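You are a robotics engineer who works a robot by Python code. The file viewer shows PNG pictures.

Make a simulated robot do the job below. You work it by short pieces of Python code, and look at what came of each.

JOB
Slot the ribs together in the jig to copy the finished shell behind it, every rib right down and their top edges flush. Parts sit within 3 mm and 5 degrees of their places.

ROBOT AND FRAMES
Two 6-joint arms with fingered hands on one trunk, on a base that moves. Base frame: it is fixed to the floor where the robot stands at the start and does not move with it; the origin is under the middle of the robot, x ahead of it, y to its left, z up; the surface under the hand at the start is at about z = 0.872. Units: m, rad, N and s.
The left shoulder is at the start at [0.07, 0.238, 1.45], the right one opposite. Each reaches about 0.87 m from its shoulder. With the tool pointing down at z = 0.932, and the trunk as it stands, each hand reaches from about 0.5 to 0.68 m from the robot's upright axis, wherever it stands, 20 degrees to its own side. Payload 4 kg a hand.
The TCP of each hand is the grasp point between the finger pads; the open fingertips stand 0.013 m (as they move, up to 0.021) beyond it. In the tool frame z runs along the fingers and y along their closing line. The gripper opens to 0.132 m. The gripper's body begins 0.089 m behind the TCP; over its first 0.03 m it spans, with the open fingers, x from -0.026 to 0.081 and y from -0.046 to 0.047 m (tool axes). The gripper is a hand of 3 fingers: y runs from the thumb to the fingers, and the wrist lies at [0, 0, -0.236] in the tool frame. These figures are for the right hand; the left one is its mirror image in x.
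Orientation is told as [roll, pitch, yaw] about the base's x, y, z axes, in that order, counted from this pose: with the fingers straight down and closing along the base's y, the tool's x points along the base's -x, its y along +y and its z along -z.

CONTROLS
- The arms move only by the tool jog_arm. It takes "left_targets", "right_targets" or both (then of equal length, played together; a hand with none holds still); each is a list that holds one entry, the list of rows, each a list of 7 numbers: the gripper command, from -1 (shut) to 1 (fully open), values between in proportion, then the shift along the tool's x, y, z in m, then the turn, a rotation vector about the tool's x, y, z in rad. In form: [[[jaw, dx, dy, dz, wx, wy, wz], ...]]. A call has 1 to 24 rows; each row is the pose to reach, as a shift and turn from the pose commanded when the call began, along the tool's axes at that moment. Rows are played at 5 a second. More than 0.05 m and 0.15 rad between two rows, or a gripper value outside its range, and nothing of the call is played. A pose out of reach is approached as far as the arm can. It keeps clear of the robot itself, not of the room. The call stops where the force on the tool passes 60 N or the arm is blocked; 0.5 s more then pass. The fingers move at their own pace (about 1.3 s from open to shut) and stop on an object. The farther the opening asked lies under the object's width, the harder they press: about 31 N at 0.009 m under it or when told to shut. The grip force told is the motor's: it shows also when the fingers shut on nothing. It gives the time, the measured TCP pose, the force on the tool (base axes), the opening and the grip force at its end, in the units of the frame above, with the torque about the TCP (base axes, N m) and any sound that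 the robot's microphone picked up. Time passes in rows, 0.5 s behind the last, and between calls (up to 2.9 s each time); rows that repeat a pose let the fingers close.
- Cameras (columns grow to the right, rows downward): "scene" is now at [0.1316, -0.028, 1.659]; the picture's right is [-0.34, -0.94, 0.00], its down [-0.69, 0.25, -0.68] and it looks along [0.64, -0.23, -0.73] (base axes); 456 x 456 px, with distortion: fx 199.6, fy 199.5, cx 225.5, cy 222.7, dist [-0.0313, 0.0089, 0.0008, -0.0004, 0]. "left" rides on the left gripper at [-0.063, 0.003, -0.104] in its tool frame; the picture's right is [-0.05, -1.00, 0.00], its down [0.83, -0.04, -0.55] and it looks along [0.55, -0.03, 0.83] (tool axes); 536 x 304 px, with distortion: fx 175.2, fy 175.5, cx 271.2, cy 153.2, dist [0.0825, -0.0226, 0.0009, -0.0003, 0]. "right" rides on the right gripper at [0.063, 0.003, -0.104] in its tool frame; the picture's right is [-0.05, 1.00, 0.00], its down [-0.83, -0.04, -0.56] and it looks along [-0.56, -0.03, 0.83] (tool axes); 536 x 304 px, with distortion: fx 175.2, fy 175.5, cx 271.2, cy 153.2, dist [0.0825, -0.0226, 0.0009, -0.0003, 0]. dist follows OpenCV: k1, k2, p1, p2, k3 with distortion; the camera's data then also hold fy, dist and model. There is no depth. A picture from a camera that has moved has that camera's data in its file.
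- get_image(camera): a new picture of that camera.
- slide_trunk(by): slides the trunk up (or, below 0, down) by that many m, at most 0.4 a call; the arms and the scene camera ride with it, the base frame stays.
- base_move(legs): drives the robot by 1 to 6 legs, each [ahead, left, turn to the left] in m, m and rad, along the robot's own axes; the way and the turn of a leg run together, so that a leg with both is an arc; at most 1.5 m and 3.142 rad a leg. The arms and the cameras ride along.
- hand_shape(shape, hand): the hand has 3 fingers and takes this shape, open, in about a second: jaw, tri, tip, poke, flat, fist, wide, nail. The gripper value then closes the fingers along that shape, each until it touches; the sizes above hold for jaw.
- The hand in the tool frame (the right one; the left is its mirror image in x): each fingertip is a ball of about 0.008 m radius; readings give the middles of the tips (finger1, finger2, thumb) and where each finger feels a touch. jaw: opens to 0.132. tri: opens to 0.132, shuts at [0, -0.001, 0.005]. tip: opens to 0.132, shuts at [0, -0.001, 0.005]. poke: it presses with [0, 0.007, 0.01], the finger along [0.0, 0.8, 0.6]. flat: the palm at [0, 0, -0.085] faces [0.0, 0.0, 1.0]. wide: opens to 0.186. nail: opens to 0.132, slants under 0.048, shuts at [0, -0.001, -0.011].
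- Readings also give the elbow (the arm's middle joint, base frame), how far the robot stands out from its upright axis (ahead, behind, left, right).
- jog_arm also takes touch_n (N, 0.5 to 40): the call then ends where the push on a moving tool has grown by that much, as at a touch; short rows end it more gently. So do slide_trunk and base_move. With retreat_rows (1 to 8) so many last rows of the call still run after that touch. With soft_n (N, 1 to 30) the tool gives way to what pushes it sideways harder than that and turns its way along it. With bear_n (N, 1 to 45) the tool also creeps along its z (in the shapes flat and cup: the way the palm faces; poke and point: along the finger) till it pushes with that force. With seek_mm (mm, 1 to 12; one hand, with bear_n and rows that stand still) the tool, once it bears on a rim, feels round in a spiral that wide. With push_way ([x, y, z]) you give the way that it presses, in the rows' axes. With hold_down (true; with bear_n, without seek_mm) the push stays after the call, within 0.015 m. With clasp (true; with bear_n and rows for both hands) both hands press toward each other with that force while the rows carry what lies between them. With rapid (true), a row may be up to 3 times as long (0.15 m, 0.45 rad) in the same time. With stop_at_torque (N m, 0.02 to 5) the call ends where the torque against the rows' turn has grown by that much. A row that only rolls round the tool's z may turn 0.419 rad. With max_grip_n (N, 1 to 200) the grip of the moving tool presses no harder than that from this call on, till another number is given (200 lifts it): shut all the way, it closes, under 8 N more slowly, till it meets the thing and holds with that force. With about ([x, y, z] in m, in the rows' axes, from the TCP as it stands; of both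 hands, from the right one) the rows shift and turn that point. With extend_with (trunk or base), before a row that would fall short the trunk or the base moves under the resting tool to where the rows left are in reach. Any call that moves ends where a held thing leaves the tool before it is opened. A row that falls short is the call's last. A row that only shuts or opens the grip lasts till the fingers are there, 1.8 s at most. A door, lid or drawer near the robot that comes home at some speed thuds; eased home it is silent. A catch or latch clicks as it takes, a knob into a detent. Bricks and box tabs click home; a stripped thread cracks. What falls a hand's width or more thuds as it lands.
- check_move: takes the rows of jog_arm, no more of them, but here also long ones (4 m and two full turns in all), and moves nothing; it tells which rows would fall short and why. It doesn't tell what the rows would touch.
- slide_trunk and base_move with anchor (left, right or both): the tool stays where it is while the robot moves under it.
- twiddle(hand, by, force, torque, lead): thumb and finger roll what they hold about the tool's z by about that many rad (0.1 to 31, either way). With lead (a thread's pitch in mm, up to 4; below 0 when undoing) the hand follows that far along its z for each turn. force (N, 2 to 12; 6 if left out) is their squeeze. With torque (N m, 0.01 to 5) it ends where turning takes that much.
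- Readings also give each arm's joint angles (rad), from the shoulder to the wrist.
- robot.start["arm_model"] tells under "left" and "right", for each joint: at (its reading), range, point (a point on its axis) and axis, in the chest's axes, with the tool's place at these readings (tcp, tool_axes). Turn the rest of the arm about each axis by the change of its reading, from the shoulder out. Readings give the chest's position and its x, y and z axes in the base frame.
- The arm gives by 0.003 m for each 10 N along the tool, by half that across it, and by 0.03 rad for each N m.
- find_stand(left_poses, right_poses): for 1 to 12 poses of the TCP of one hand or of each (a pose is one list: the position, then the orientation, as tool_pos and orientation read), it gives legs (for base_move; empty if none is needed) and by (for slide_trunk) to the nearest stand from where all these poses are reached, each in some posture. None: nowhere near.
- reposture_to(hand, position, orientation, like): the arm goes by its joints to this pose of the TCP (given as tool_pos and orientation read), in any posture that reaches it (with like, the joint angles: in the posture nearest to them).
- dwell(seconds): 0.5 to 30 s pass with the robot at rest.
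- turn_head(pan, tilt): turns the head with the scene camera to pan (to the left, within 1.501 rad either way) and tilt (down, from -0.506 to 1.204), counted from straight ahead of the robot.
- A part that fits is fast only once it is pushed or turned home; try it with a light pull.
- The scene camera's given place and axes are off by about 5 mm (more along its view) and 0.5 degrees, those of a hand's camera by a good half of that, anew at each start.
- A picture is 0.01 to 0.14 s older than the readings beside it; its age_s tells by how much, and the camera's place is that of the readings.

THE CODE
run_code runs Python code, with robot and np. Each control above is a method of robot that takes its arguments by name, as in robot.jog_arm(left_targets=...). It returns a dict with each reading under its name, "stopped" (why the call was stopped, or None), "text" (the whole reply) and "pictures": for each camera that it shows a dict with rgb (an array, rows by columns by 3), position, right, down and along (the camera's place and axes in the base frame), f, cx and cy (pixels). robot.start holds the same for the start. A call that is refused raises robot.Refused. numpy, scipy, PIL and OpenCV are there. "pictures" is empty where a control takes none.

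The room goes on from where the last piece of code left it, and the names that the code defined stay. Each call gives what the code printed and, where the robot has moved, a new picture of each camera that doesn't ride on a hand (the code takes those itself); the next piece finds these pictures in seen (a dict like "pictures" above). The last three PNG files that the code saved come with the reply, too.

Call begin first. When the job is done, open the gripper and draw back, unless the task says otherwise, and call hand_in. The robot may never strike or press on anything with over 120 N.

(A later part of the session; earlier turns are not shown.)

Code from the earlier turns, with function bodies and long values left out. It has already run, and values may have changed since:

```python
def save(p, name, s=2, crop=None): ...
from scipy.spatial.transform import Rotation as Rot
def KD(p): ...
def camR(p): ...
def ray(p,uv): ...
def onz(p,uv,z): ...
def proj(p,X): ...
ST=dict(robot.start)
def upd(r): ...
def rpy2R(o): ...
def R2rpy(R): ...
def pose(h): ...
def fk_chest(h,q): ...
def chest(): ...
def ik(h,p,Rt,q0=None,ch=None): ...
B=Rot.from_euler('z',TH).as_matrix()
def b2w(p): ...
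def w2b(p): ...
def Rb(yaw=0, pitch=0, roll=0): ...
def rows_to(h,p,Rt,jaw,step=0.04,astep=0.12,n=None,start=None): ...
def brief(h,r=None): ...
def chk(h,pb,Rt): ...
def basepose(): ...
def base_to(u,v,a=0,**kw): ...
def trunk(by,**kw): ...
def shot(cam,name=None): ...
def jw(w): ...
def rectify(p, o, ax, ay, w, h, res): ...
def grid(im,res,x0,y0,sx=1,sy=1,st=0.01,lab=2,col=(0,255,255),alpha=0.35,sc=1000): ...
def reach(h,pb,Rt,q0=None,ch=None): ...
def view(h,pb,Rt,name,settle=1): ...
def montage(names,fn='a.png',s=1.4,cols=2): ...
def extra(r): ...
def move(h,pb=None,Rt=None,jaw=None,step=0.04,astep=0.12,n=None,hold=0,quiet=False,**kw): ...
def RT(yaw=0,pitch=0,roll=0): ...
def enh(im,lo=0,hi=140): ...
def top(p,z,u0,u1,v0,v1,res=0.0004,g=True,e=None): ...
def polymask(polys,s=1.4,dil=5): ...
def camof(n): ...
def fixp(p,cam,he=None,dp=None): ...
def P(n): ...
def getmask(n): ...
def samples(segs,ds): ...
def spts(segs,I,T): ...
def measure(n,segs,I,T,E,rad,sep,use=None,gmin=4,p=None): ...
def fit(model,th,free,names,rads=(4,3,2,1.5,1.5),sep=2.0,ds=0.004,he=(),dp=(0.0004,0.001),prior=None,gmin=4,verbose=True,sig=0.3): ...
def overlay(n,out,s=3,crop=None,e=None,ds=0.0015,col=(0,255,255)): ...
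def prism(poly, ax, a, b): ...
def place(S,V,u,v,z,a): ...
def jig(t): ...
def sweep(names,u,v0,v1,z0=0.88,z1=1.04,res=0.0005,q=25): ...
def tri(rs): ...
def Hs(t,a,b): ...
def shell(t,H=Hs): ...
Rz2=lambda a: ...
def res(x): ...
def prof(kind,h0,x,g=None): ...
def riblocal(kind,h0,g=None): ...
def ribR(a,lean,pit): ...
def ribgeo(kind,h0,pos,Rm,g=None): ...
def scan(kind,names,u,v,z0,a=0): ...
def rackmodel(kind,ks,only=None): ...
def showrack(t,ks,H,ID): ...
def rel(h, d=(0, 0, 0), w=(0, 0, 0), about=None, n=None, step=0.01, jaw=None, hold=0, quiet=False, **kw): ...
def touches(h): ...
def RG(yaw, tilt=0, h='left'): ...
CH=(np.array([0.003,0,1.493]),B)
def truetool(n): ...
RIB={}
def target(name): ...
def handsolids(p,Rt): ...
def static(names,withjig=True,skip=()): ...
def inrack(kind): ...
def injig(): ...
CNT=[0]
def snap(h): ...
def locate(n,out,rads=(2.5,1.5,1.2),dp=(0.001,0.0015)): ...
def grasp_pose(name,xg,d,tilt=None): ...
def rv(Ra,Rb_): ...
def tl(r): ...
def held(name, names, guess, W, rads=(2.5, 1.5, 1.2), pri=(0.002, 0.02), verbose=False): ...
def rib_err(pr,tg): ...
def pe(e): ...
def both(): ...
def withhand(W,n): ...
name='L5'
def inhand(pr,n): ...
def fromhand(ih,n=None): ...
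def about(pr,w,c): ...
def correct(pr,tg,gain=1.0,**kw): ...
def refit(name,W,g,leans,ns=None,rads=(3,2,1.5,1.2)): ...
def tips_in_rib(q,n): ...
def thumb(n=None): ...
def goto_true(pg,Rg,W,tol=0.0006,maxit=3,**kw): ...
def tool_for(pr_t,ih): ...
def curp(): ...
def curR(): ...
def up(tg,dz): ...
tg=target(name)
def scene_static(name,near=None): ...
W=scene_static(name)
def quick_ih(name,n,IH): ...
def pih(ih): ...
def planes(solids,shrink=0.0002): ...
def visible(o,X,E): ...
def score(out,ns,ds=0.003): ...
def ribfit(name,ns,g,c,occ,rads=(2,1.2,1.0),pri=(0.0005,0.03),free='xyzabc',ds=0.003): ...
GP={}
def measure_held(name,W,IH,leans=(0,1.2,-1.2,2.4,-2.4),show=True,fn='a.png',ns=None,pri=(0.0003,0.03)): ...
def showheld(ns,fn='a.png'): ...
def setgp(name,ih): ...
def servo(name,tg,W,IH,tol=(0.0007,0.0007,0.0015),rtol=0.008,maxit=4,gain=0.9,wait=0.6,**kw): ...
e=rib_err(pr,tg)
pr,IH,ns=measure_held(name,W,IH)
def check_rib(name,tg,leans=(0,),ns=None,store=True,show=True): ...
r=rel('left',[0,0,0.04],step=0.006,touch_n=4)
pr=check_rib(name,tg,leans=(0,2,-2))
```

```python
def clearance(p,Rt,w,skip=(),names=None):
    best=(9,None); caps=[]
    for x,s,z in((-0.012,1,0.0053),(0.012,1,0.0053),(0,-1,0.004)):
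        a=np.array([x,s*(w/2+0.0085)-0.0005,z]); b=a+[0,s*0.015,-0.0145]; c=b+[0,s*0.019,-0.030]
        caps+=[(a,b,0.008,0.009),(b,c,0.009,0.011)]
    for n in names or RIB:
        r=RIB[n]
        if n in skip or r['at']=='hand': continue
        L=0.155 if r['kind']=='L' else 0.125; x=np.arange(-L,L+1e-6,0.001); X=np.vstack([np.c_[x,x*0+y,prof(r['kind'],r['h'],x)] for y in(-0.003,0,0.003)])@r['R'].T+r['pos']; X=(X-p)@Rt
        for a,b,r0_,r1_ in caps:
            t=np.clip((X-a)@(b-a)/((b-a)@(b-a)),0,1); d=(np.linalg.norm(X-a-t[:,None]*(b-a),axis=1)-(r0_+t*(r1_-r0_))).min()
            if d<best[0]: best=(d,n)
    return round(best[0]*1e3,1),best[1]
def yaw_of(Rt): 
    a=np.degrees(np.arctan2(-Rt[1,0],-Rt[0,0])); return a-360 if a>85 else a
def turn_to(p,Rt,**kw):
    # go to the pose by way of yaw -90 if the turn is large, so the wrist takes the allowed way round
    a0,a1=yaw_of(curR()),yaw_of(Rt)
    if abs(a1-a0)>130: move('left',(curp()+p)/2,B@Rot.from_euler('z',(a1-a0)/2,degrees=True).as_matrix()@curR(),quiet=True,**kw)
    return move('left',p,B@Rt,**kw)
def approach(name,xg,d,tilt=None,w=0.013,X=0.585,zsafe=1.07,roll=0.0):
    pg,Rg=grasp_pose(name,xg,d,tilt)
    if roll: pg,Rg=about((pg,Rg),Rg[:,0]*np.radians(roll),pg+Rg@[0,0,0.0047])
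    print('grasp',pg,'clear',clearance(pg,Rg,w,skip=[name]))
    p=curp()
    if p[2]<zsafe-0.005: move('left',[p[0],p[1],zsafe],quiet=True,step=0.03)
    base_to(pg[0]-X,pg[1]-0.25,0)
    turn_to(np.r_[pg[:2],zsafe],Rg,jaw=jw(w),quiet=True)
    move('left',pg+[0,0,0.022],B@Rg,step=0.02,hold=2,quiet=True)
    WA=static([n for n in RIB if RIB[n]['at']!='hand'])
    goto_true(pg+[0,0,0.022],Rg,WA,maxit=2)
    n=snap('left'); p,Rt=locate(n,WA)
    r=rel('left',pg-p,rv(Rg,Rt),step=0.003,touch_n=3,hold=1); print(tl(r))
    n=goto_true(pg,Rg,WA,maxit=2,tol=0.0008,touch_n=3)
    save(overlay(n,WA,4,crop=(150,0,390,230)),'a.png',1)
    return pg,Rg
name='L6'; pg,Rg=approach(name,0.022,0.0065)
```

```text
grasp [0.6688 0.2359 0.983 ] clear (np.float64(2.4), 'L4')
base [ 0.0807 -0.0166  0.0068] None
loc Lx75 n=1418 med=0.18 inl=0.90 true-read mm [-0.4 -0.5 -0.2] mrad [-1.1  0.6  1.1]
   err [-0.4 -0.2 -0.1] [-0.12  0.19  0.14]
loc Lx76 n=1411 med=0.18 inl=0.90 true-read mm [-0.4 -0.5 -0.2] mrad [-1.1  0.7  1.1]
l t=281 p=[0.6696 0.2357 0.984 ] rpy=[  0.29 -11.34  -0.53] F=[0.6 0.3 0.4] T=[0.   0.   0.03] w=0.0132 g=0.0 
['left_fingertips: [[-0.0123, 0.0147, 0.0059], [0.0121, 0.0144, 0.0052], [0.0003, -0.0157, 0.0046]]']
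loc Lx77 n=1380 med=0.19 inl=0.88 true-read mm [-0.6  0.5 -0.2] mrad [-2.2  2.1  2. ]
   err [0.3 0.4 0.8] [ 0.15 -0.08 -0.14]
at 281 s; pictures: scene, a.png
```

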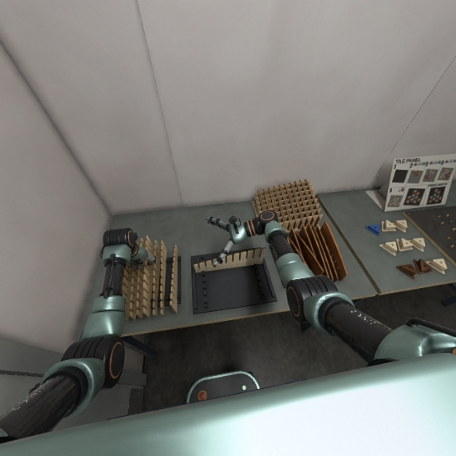

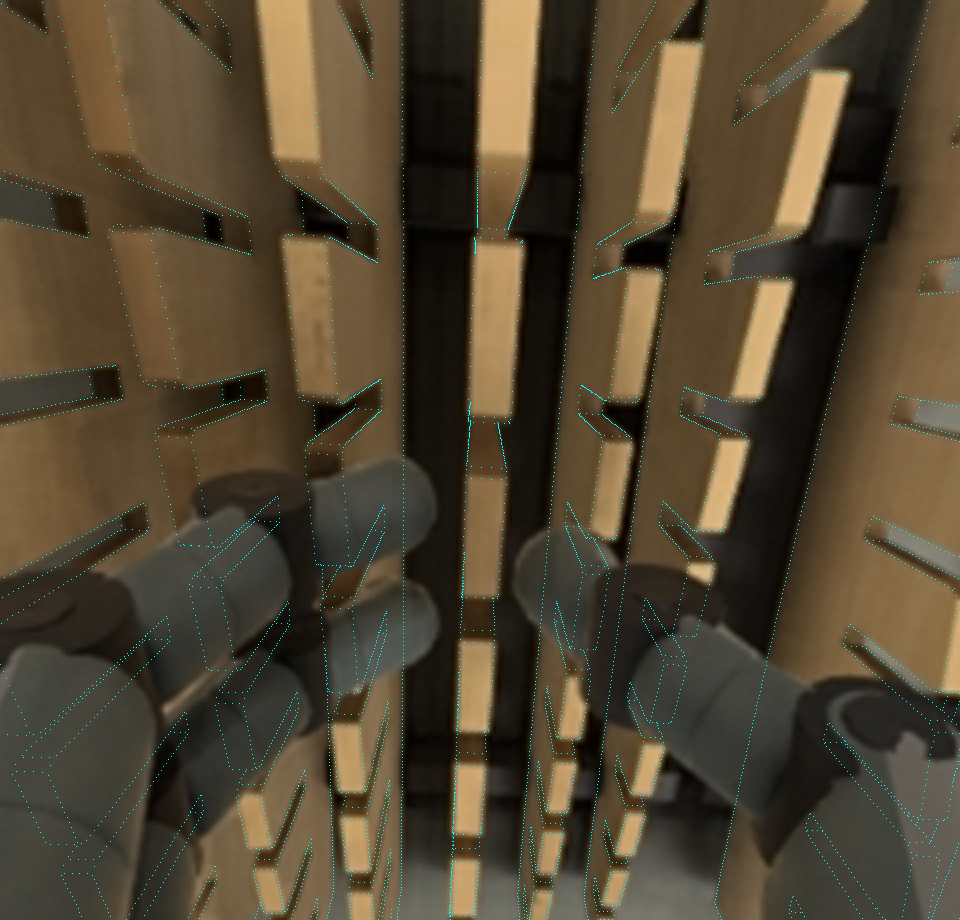

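```python
def grip(name,wask,maxn):
    r0=(RIB[name]['pos'].copy(),RIB[name]['R'].copy()); RIB[name]['home']=r0
    r=rel('left',jaw=jw(wask),hold=4,max_grip_n=maxn); print(tl(r))
    RIB[name]['at']='hand'; W=scene_static(name); ns=both(); locate(ns[0],static([n for n in RIB]))
    ih=inhand(r0,ns[0]); setgp(name,ih); print('GP',GP[name][1])
    pr,ih,ns=measure_held(name,W,ih,leans=(0,),ns=ns,show=False); print('closed',pe(rib_err(pr,r0)))
    return W,ih,r0
W,IH,r0=grip(name,0.004,12)
r=rel('left',[0,0,0.022],step=0.004,touch_n=6,hold=1); print(tl(r))
pr,IH,ns=measure_held(name,W,IH,leans=(0,1.5,3,4.5,-1.5)); print(pe(rib_err(pr,r0)),tips_in_rib(pr,ns[0]))
for i in range(8):
    upd(robot.dwell(seconds=2)); n=snap('left'); p_,R_=truetool(n); q=ribfit(name,[n],fromhand(IH,n),p_+R_@[0,0,.0047],[],pri=(0.0002,0.03))[0]; print(ST['clock'],pih(inhand(q,n)),ST['left_width'],ST['left_finger_force'])
```

```text
l t=283 p=[0.6695 0.2357 0.9842] rpy=[  0.29 -11.34  -0.53] F=[ 0.  -0.4 -0.6] T=[0.03 0.02 0.  ] w=0.0068 g=8.5 
['left_fingertips: [[-0.0122, 0.0091, 0.0034], [0.0119, 0.0083, 0.0053], [-0.0003, -0.0097, 0.0032]]', 'left_touch: [[-0.0117, 0.0033, 0.0043], [0.0107, 0.0029, 0.004], [0.0, -0.0026, 0.0024]]']
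loc Lx78 n=1360 med=0.24 inl=0.83 true-read mm [-0.5  0.4 -0.2] mrad [-1.1  2.3  2.2]
GP [0.0222 0.0008 0.1096]
held pos [ 43.5  -1.2 107.7] rot [ 0.42 11.35 -0.24] scores [(477, 0.4)]
closed d=[-0.36  0.05  0.06] mm  rot=[-0.27  0.11  0.05] deg
l t=285 p=[0.6698 0.2372 1.0048] rpy=[  0.29 -11.34  -0.53] F=[ 0.  0. -1.] T=[-0.01 -0.01 -0.01] w=0.0058 g=6.1 
['left_fingertips: [[-0.0122, 0.0089, 0.0051], [0.0119, 0.0083, 0.0053], [0.0004, -0.0104, 0.0029]]', 'left_touch: [[-0.0119, 0.0036, 0.0056], [0.0113, 0.0025, 0.0053], [0.0001, -0.0023, 0.003]]']
held pos [ 41.5  -3.7 108.7] rot [ 1.78 10.38  0.17] scores [(488, 1.8), (474, -0.7), (474, -0.7), (474, -0.7), (488, 1.8)]
d=[ 1.39 -2.08 20.68] mm  rot=[-1.61 -0.84 -0.48] deg [[34.1, 9.3, -5.6], [10.5, 8.7, -5.5], [21.5, -10.0, -3.9]]
286.8 pos [ 40.6  -1.9 109.2] rot [ 0.29  9.88 -1.22] 0.0051 4.0
288.8 pos [ 41.2  -2.6 108.9] rot [ 0.99 10.17 -0.25] 0.0052 3.3
290.8 pos [ 40.8  -2.5 109. ] rot [ 0.95  9.99 -0.25] 0.0052 3.9
292.8 pos [ 40.8  -2.5 109. ] rot [ 0.96  9.95 -0.25] 0.0052 4.3
294.8 pos [ 43.2  -5.6 108. ] rot [ 2.44 11.27 -0.5 ] 0.0052 4.6
296.8 pos [ 42.8  -6.8 108.1] rot [ 3.03 11.05 -0.55] 0.0051 4.3
298.8 pos [ 42.8  -6.9 108.1] rot [ 3.09 11.06 -0.55] 0.0051 3.6
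300.8 pos [ 39.8  -3.  109.4] rot [1.48 9.41 0.77] 0.0051 3.6
at 301 s; pictures: scene, a.png
```

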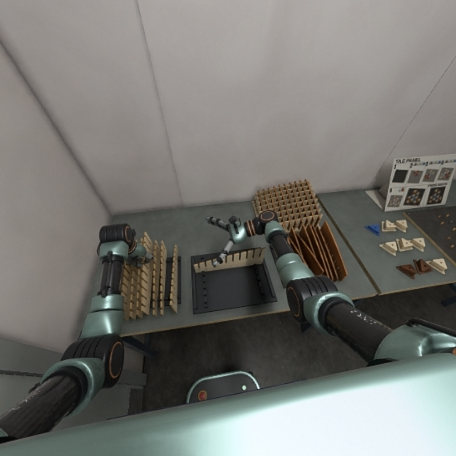

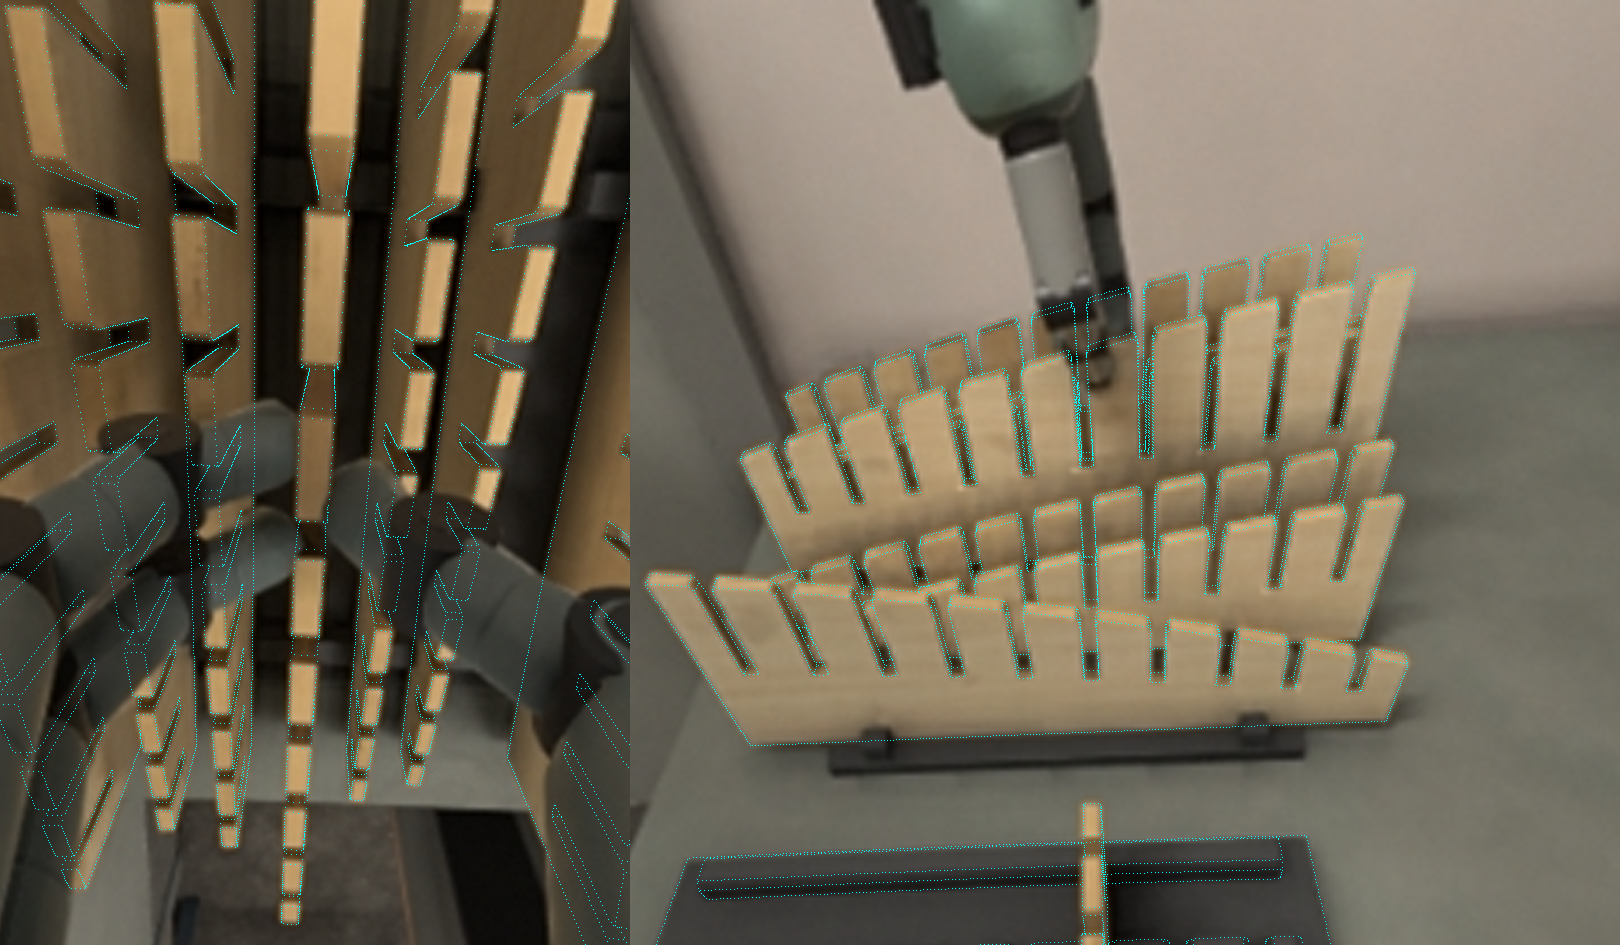

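```python
def watch(k=8,dt=2):
    for i in range(k):
        upd(robot.dwell(seconds=dt)); n=snap('left'); p_,R_=truetool(n); q=ribfit(name,[n],fromhand(IH,n),p_+R_@[0,0,.0047],[],rads=(3,2,1.2,1),pri=(0.0003,0.03))[0]; ih=inhand(q,n); print(ST['clock'],pih(ih),np.round((ih[0]+ih[1]@GP[name][1])*1e3,1),ST['left_width'],ST['left_finger_force'])
    return ih
r=rel('left',jaw=-1,hold=3,max_grip_n=12); print(tl(r))
IH=watch(10,1.5); print(tl({'text':ST['text']}))
```

```text
l t=302 p=[0.6698 0.2371 1.0047] rpy=[  0.29 -11.34  -0.53] F=[ 0.1  0.3 -1.7] T=[-0.01  0.01  0.01] w=0.0049 g=12.7 
['left_fingertips: [[-0.0119, 0.0079, 0.0041], [0.0128, 0.0081, 0.0044], [0.0012, -0.0104, 0.0035]]', 'left_touch: [[-0.0121, 0.0024, 0.0041], [0.0121, 0.0021, 0.0047], [-0.0002, -0.0031, 0.0029]]']
303.3 pos [ 39.5  -4.8 109.5] rot [2.38 9.26 0.3 ] [-0.   0.3  5. ] 0.0049 12.3
304.8 pos [ 39.5  -4.8 109.5] rot [2.39 9.22 0.3 ] [-0.   0.3  5. ] 0.0049 12.5
306.3 pos [ 42.9  -6.5 108. ] rot [ 2.56 11.1  -1.14] [ 0.1 -0.3  4.9] 0.005 11.8
307.8 pos [ 42.3  -6.2 108.3] rot [ 2.54 10.77 -0.95] [ 0.1 -0.2  4.9] 0.005 12.3
309.3 pos [ 42.3  -6.2 108.3] rot [ 2.57 10.74 -0.91] [ 0.1 -0.2  4.9] 0.005 12.1
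310.8 pos [ 42.3  -6.2 108.3] rot [ 2.57 10.73 -0.91] [ 0.1 -0.1  4.9] 0.005 12.2
312.3 pos [ 42.3  -6.2 108.3] rot [ 2.57 10.74 -0.91] [ 0.1 -0.2  4.9] 0.005 11.8
313.8 pos [ 42.2  -6.2 108.3] rot [ 2.57 10.73 -0.91] [ 0.1 -0.1  4.9] 0.005 11.8
315.3 pos [ 40.8  -6.1 108.9] rot [2.9  9.93 0.12] [0.1 0.1 5. ] 0.0049 11.6
316.8 pos [ 40.8  -6.  108.9] rot [2.89 9.92 0.12] [0.  0.1 4.9] 0.0049 11.9
['left_fingertips: [[-0.0123, 0.0095, 0.0045], [0.0116, 0.0078, 0.0051], [0.0012, -0.0104, 0.0035]]', 'left_touch: [[-0.0119, 0.0033, 0.0034], [0.0108, 0.0029, 0.0048], [-0.0003, -0.0029, 0.0028]]']
at 317 s; pictures: scene
```

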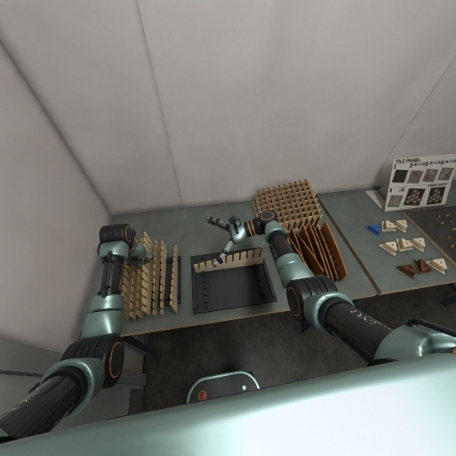

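```python
def margin(pb,Rt,X,Y=0.25):
    a=np.radians(yaw_of(Rt)); q,e=ik('left',b2w([X,Y,pb[2]]),B@Rt,[0.5,0,0,1.3,0,-1.7,1.57+a],CH)
    if e>3e-4: return -e
    return min(q[3]-0.25,2.007+q[5],2.4-q[3],3-abs(q[6]))
def chooseX(poses):
    Xs=np.arange(0.50,0.67,0.01); m=[min(margin(p,Rt,X) for p,Rt in poses) for X in Xs]; k=int(np.argmax(m)); return float(Xs[k]),round(float(m[k]),3)
def topz(names): return max([RIB[n]['pos'][2]+float(prof(RIB[n]['kind'],RIB[n]['h'],0.155 if n[0]=='L' else 0.125)) for n in names]+[0.89])
def lowest(pr,kind): L=0.155 if kind=='L' else 0.125; return min((pr[0]+pr[1]@[s*L,0,0])[2] for s in(-1,1))
def carry(name,IH,tg,hover,zb=None):
    kind=name[0]; pr=fromhand(IH); v0=pr[0][1]
    between=[n for n in inrack(kind) if (RIB[n]['pos'][1]<v0+0.035 if kind=='L' else RIB[n]['pos'][1]>v0-0.035)]
    zb=zb or topz(between+injig())+0.016
    p=curp(); z1=p[2]+zb-lowest(pr,kind)
    ph,Rt=tool_for((np.r_[tg[0][:2],zb],tg[1]),IH); pl,_=tool_for(tg,IH); ph[2]=max(ph[2],z1)
    X,m=chooseX([(ph,Rt),(pl,Rt),(ph,curR())]); X0=p[0]-basepose()[0]
    print('carry zb',round(zb,3),'z',round(ph[2],3),'X',X,m,'lift margin',round(margin([0,0,ph[2]],curR(),X0),3))
    if margin([0,0,ph[2]],curR(),X0)<0.02:
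        r=move('left',[p[0],p[1],p[2]+0.3*(ph[2]-p[2])],step=0.015,quiet=True)
        r=move('left',[basepose()[0]+X,p[1],ph[2]],step=0.015,quiet=True)
    else:
        r=move('left',[p[0],p[1],ph[2]],step=0.015,quiet=True)
        r=move('left',[basepose()[0]+X,p[1],ph[2]],step=0.015,quiet=True)
    assert not r['short'] and not r['stopped'] and curp()[2]>ph[2]-0.004
    base_to(ph[0]-X,ph[1]-0.25,0)
    r=turn_to(ph,Rt,astep=0.09,quiet=True); assert not r['short'] and not r['stopped']
    return ph,Rt
tg=target(name); carry(name,IH,tg,0.02)
W=scene_static(name); pr,IH,ns=measure_held(name,W,IH); print(pe(rib_err(pr,tg)))
```

```text
carry zb 1.018 z 1.137 X 0.6500000000000001 0.182 lift margin 0.094
base [ 0.045  -0.3904  0.0038] None
held pos [ 37.9  -6.  110. ] rot [ 2.41  8.45 -1.15] scores [(332, 2.4), (270, 2.2), (189, 4.2), (146, 1.5), (182, 4.5)]
d=[ -0.76  -4.8  150.73] mm  rot=[-1.29 -0.14  1.27] deg
at 327 s; pictures: scene, a.png
```

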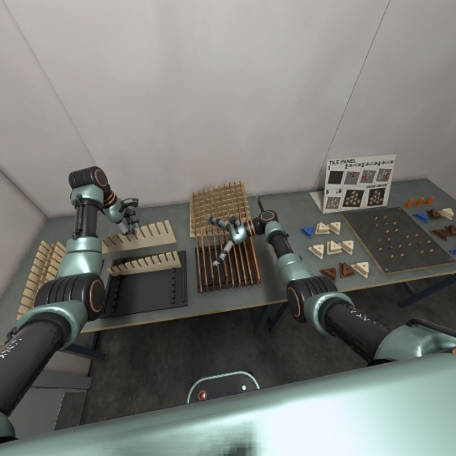

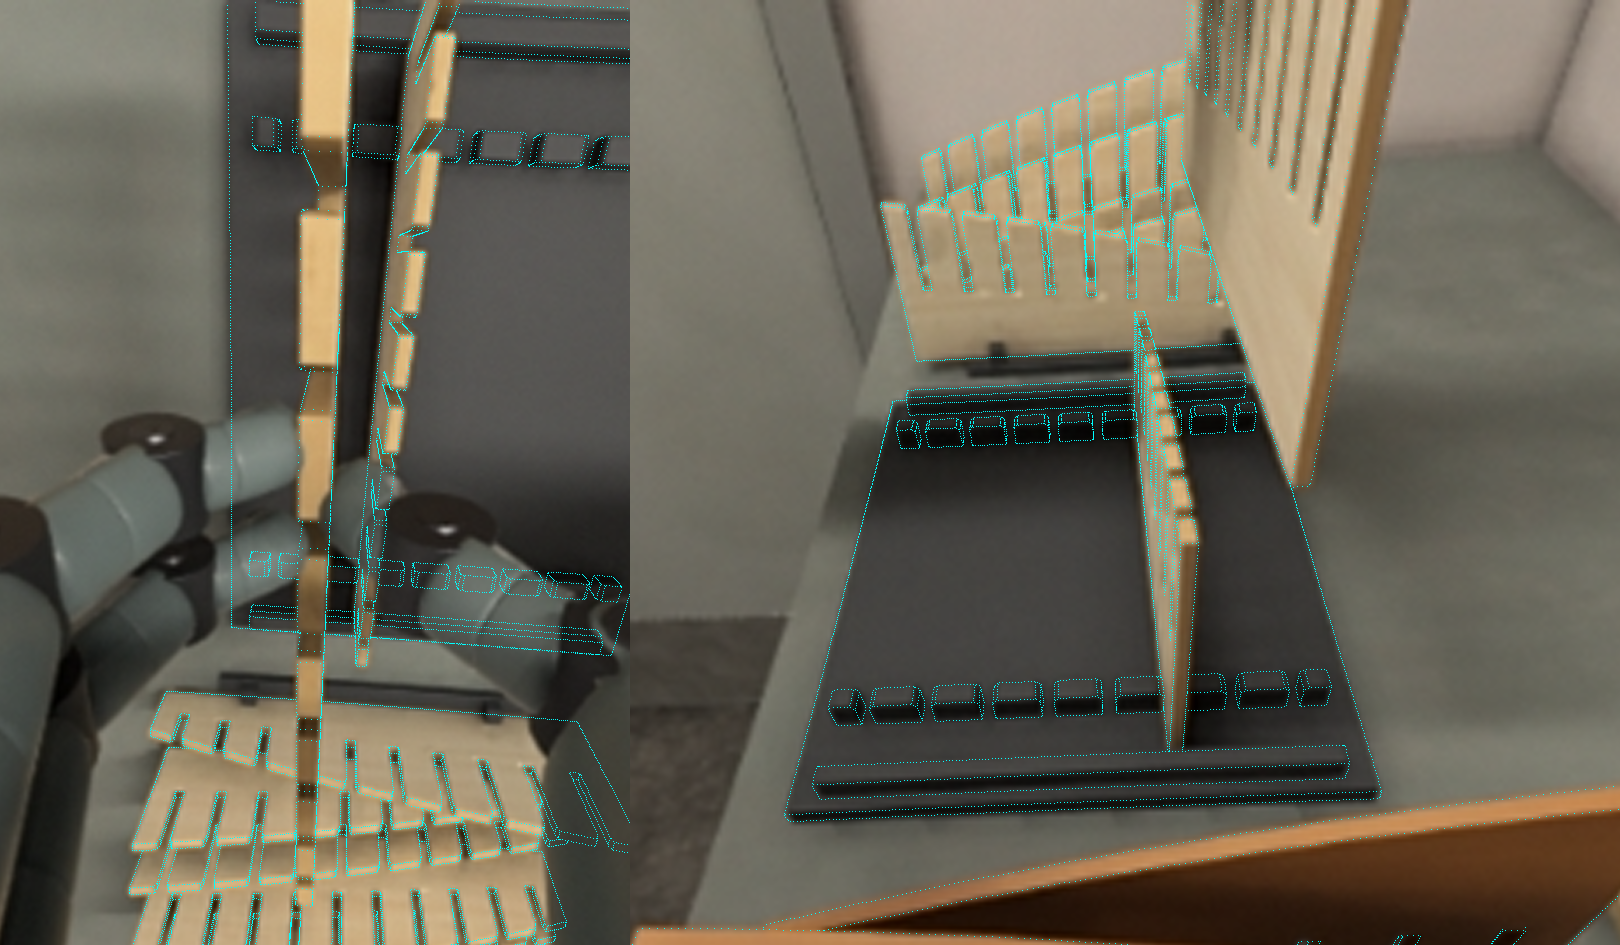

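```python
def margin(pb,Rt,X,Y=0.25):
    a=np.radians(yaw_of(Rt)); q,e=ik('left',b2w([X,Y,pb[2]]),B@Rt,[0.5,0,0,1.3,0,-1.7,1.57+a],CH)
    if e>3e-4: return -e
    return min((q[3]-0.25)/5,2.007+q[5],2.4-q[3],3-abs(q[6]))
def release_height(name,tg,IH,w=0.009,need=1.2):
    for dz in np.arange(0,0.03,0.0005):
        p,Rt=tool_for(up(tg,dz),IH); c=clearance(p,Rt,w,skip=[name])
        if c[0]>=need: return float(dz),c
def ends(pr,tg,L):
    # sideways error of the foot at both ends, and lengthwise error (mm)
    q=np.array([(pr[0]+pr[1]@[s*L,0,0]-tg[0])@tg[1]-[s*L,0,0] for s in(-1,1)]); return q*1e3
def insert_light(name,tg,W,IH,pr,hover=0.0175):
    r=correct(pr,up(tg,hover+0.004),step=0.012,hold=1,touch_n=None) if pr is not None else None
    for it in range(6):
        pr,IH,ns=measure_held(name,W,IH,leans=(0,1.5,-1.5),show=False); q=ends(pr,tg,0.12); e=rib_err(pr,tg); print('   hover',pe(e),np.round(q,1).tolist())
        if np.abs(q[:,1]).max()<1.1 and np.abs(q[:,0]).max()<0.8 and abs(q[0,2]-q[1,2])<2.5 and abs(e[1][1])<0.02: break
        correct(pr,up(tg,hover),0.9,n=2,hold=1)
    else: print('no alignment'); return pr,IH,False
    dz,c=release_height(name,tg,IH); print('release height',dz,c)
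    for it in range(4):
        r=rel('left',[0,0,dz-e[0][2]-(0.0005 if dz==0 else 0)],step=0.002,touch_n=4,hold=1,quiet=True)
        pr,IH,ns=measure_held(name,W,IH,leans=(0,1.5,-1.5),show=False); e=rib_err(pr,tg); q=ends(pr,tg,0.12); print('   down',pe(e),np.round(q,1).tolist(),np.round(w2b(ST['left_contact_force']),1))
        if e[0][2]<dz+0.0012: break
        if e[0][2]>0.0125: showheld(ns); return pr,IH,False
        F=w2b(ST['left_contact_force']); rel('left',np.r_[np.clip(F[:2],-3,3)*0.00025,0],quiet=True)
    showheld(ns); return pr,IH,e[0][2]<dz+0.0012
def correct(pr,tg,gain=1.0,**kw):
    kw={k:v for k,v in kw.items() if v is not None}
    d,w=rib_err(tg,pr); return rel('left',d*gain,w*gain,about=pr[0],quiet=True,**kw)
pr,IH,ok=insert_light(name,tg,W,IH,pr); print(ok,tl({'text':ST['text']}))
```

```text
held pos [ 38.3  -4.8 110.2] rot [ 1.65  8.67 -1.65] scores [(362, 2.0), (372, 1.7), (368, 1.7)]
   hover d=[ 3.54 -0.46 21.41] mm  rot=[ 0.07 -0.88  0.38] deg [[0.5, 2.7, 21.6], [0.4, 4.3, 21.3]]
held pos [ 39.5  -4.2 109.5] rot [ 1.6   9.26 -0.99] scores [(359, 1.6), (358, 1.6), (352, 1.6)]
   hover d=[ 0.64  1.64 18.55] mm  rot=[ 0.74 -0.43 -0.27] deg [[-1.6, 1.2, 20.1], [-1.7, 0.1, 17.0]]
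held pos [ 40.5  -5.3 108.9] rot [ 2.17  9.8  -1.02] scores [(375, 2.3), (380, 2.2), (377, 2.3)]
   hover d=[-2.22  0.71 18.44] mm  rot=[ 0.28  0.85 -0.28] deg [[-0.7, -1.6, 19.0], [-0.7, -2.8, 17.9]]
held pos [ 40.5  -4.5 108.9] rot [ 1.73  9.8  -1.08] scores [(357, 1.9), (360, 1.7), (360, 1.8)]
   hover d=[ 0.15  0.25 16.99] mm  rot=[ 0.07 -0.16  0.31] deg [[-0.2, -0.5, 17.1], [-0.3, 0.8, 16.8]]
release height 0.0 (np.float64(1.9), 'L5')
l t=335 p=[ 0.6946 -0.1338  0.9947] rpy=[  2.01  -9.57 -91.23] F=[-0.5  2.3 -0.6] T=[-0.02  0.01 -0.02] w=0.0047 g=12.2 STOP:stopped in row 8 (left hand): the force on the tool changed by as much as was asked; the commanded pose now lies on the row's line, as far along as the tool got
   >> stopped in row 8 (left hand): the force on the tool changed by as much as was asked; the commanded pose now lies on the row's line, as far along as the tool got
held pos [ 40.7  -6.4 108.8] rot [ 2.79  9.83 -0.94] scores [(353, 2.7), (346, 2.6), (365, 2.8)]
   down d=[0.09 1.77 7.67] mm  rot=[0.18 0.84 0.08] deg [[-1.8, -0.1, 8.0], [-1.8, 0.2, 7.3]] [-0.5  2.3 -0.6]
l t=337 p=[ 0.6934 -0.1363  0.9889] rpy=[  2.01  -9.57 -91.23] F=[ 0.1 -0.4  0.7] T=[ 0.   -0.01  0.03] w=0.0045 g=12.1 STOP:stopped in row 6 (left hand): the force on the tool changed by as much as was asked; the commanded pose now lies on the row's line, as far along as the tool got
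   >> stopped in row 6 (left hand): the force on the tool changed by as much as was asked; the commanded pose now lies on the row's line, as far along as the tool got
held pos [ 40.4  -6.4 109.3] rot [ 2.91  9.71 -0.78] scores [(362, 2.9), (359, 2.9), (363, 2.9)]
   down d=[-0.22  0.17  0.81] mm  rot=[ 0.08  0.99 -0.08] deg [[-0.2, -0.0, 1.0], [-0.2, -0.4, 0.7]] [ 0.1 -0.4  0.7]
True ['left_fingertips: [[-0.0122, 0.0087, 0.0055], [0.0117, 0.0085, 0.0054], [0.0001, -0.0108, 0.003]]', 'left_touch: [[-0.0122, 0.0023, 0.0044], [0.011, 0.0019, 0.0036], [0.0006, -0.0031, 0.0044]]']
at 337 s; pictures: scene, a.png
```

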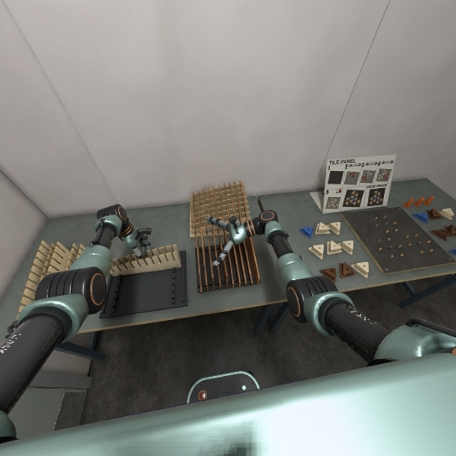

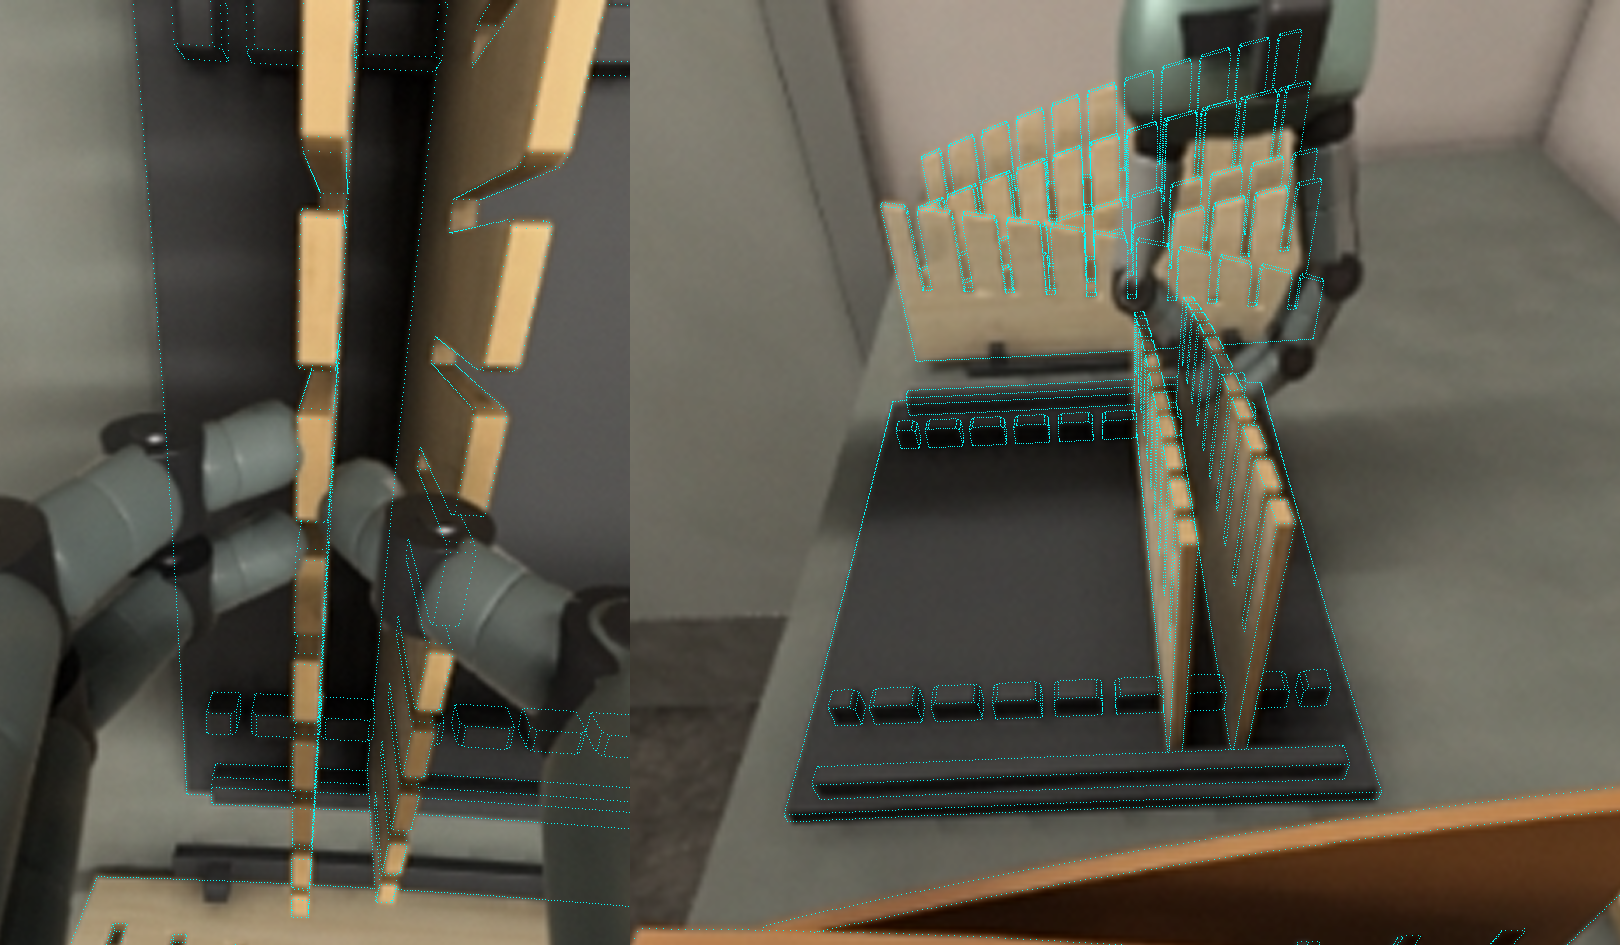

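```python
def release(name,tg,w=0.0095,rise=0.04):
    r=rel('left',jaw=jw(w),hold=2,quiet=True); print(ST['left_width'],tl(r))
    r=rel('left',[0,0,0.008],step=0.002,touch_n=4,quiet=True); print(tl(r))
    r=rel('left',[0,0,rise-0.008],step=0.01,jaw=jw(0.013),hold=1,quiet=True)
    RIB[name].update(pos=tg[0],R=tg[1],at='jig'); return check_rib(name,tg,leans=(0,2,-2))
pr=release(name,tg); ns=['Lx%d'%(CNT[0]-1),'Rx%d'%CNT[0]]; check_rib('L5',target('L5'),ns=ns,show=False)
```

```text
0.0083 ['left_fingertips: [[-0.0124, 0.0109, 0.0053], [0.0124, 0.0103, 0.0049], [-0.0005, -0.0118, 0.0037]]']
['left_fingertips: [[-0.0118, 0.0122, 0.0048], [0.0127, 0.0119, 0.0052], [0.0004, -0.013, 0.0032]]']
L6 placed d=[-0.98 -0.26  0.28] mm  rot=[ 0.01  0.32 -0.12] deg [371, 354, 214]
L5 placed d=[-0.01 -0.41  0.16] mm  rot=[ 0.05 -0.02  0.2 ] deg [399]
at 341 s; pictures: scene, a.png
```

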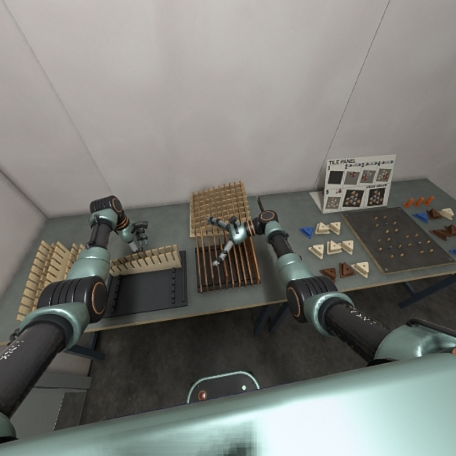

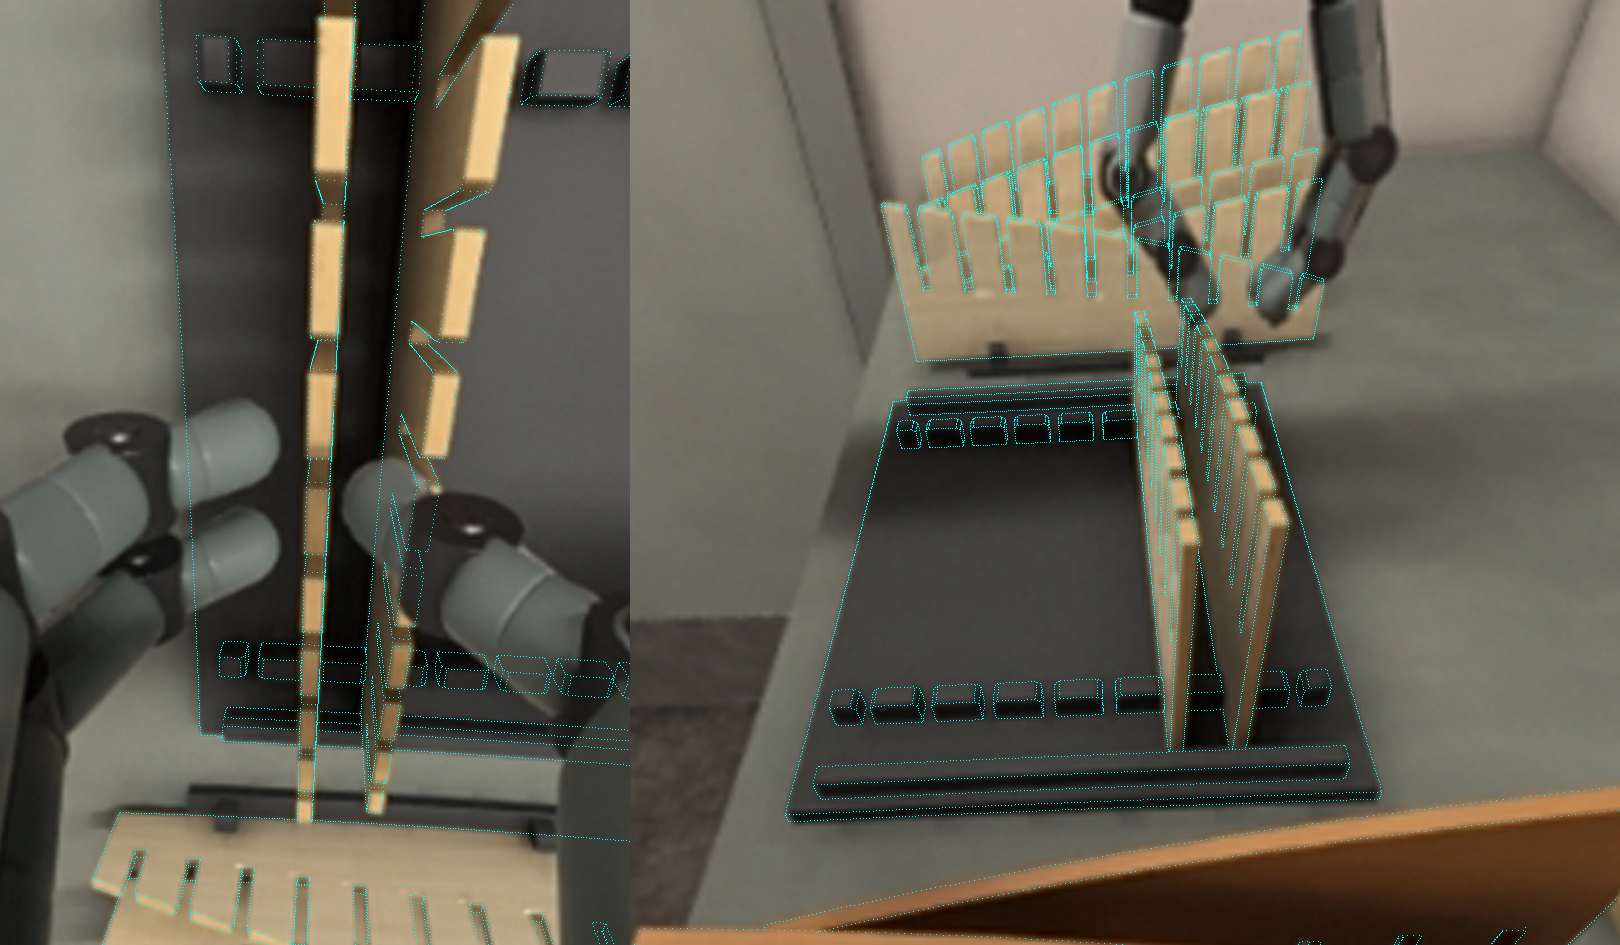

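```python
def pick(name,xg,d,tilt=None,w=0.013,X=0.585,force=12):
    pg,Rg=approach(name,xg,d,tilt,w,X)
    r=rel('left',jaw=jw(0.003),hold=2,max_grip_n=7,quiet=True)
    r0=(RIB[name]['pos'].copy(),RIB[name]['R'].copy()); RIB[name]['home']=r0
    r=rel('left',jaw=-1,hold=2,max_grip_n=force); print(tl(r))
    RIB[name]['at']='hand'; W=scene_static(name); ns=both(); locate(ns[0],static([n for n in RIB]))
    ih=inhand(r0,ns[0]); setgp(name,ih)
    pr,ih,ns=measure_held(name,W,ih,leans=(0,),ns=ns,show=False,pri=(0.001,0.03)); setgp(name,ih); print('closed',pe(rib_err(pr,r0)),'GP',GP[name][1])
    T=np.array(ST['left_fingertips']); assert T[:2,1].mean()-T[2,1]>0.016,'tips too close'
    r=rel('left',[0,0,0.022],step=0.004,touch_n=6,hold=1); assert not r['stopped']
    pr,ih,ns=measure_held(name,W,ih,leans=(0,1.5,3,4.5,-1.5),pri=(0.0006,0.03)); setgp(name,ih); e=rib_err(pr,r0); print('lifted',pe(e),tips_in_rib(pr,ns[0]))
    assert 0.017<e[0][2]<0.027 and np.abs(e[1]).max()<0.11
    return ih
def put_light(name,IH,tg):
    carry(name,IH,tg,0.02); W=scene_static(name)
    pr,IH,ns=measure_held(name,W,IH,leans=(0,1.5,-1.5),show=False); e=rib_err(pr,tg); print(pe(e)); assert np.abs(e[0][:2]).max()<0.012 and np.abs(e[1]).max()<0.08
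    return insert_light(name,tg,W,IH,pr)
name='L7'; IH=pick(name,0.022,0.0065); tg=target(name); pr,IH,ok=put_light(name,IH,tg); print(ok)
```

```text
grasp [0.669  0.317  0.9883] clear (np.float64(14.0), 'L3')
base [ 0.0863  0.0687 -0.0012] None
loc Lx116 n=1300 med=0.17 inl=0.89 true-read mm [ 0.1  0.4 -1.1] mrad [-1.8 -1.6  1.7]
   err [-0.1 -0.3 -1.3] [-0.27 -0.17  0.06]
loc Lx117 n=1270 med=0.16 inl=0.90 true-read mm [ 0.3 -0.6 -1.6] mrad [-1.8  2.4  1.9]
   err [0.5 0.3 0.3] [ 0.18 -0.23  0.05]
loc Lx118 n=1275 med=0.17 inl=0.90 true-read mm [ 0.3 -0.6 -1.6] mrad [-1.8  2.4  1.8]
l t=352 p=[0.6688 0.3166 0.9898] rpy=[ -0.06 -10.89  -0.18] F=[ 0.3 -0.   0.5] T=[ 0.01 -0.01  0.  ] w=0.0126 g=0.1 
['left_fingertips: [[-0.0121, 0.014, 0.0046], [0.0119, 0.0139, 0.0054], [0.0006, -0.0151, 0.004]]']
loc Lx119 n=1230 med=0.17 inl=0.87 true-read mm [ 0.6  0.2 -1.4] mrad [-1.1  0.2  1. ]
   err [ 0.3 -0.2  0.1] [-0.12  0.28  0.04]
l t=354 p=[0.6686 0.3165 0.9897] rpy=[ -0.06 -11.    -0.18] F=[-0.2  0.9 -0.7] T=[ 0.04 -0.01  0.01] w=0.0048 g=11.8 
['left_fingertips: [[-0.0123, 0.0104, 0.0036], [0.0121, 0.009, 0.0056], [-0.0005, -0.0095, 0.0026]]', 'left_touch: [[-0.0113, 0.0032, 0.0043], [0.0114, 0.0024, 0.0051], [0.0, -0.0024, 0.004]]']
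loc Lx120 n=1179 med=0.21 inl=0.81 true-read mm [ 0.7 -0.  -1.5] mrad [-0.5  2.   0.6]
held pos [ 44.2  -0.3 112.5] rot [ 0.46 11.26  0.02] scores [(429, 0.5)]
closed d=[-0.77 -0.38 -0.23] mm  rot=[-0.55  0.37 -0.05] deg GP [ 0.0223 -0.0005  0.1144]
l t=356 p=[0.67   0.3171 1.0108] rpy=[ -0.06 -11.    -0.18] F=[ 0.   0.  -1.7] T=[-0.01 -0.    0.01] w=0.0048 g=12.3 
held pos [ 42.9  -3.8 113.2] rot [ 2.11 10.57 -0.28] scores [(532, 1.2), (499, -1.4), (499, -1.5), (497, -1.5), (552, 2.1)]
lifted d=[ 1.18 -2.98 21.11] mm  rot=[-2.21 -0.36  0.12] deg [[34.1, 9.8, -4.5], [10.5, 8.7, -6.4], [22.3, -10.0, -4.2]]
carry zb 1.025 z 1.145 X 0.6300000000000001 0.091 lift margin 0.059
base [ 0.0889 -0.3819 -0.0062] None
held pos [ 42.9  -1.3 113.5] rot [ 0.72 10.61  0.11] scores [(273, 0.7), (273, 0.7), (204, 3.1)]
d=[  0.96   1.91 151.49] mm  rot=[-0.12 -1.03 -0.27] deg
held pos [ 42.8  -2.  113.6] rot [ 1.13 10.57  0.23] scores [(385, 1.1), (314, -0.8), (384, 1.1)]
   hover d=[ 0.61  0.14 21.32] mm  rot=[ 0.08  0.04 -0.13] deg [[-0.1, 0.9, 21.5], [-0.1, 0.3, 21.2]]
release height 0.0005 (np.float64(1.2), 'L6')
held pos [ 42.1  -3.1 113.8] rot [ 1.67 10.15  0.04] scores [(368, 1.7), (368, 1.7), (368, 1.7)]
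   down d=[-0.06  0.09  0.74] mm  rot=[-0.3   0.61  0.01] deg [[-0.1, -0.1, 0.1], [-0.1, -0.0, 1.4]] [ 0.1 -0.4 -1.8]
True
at 374 s; pictures: scene, a.png
```

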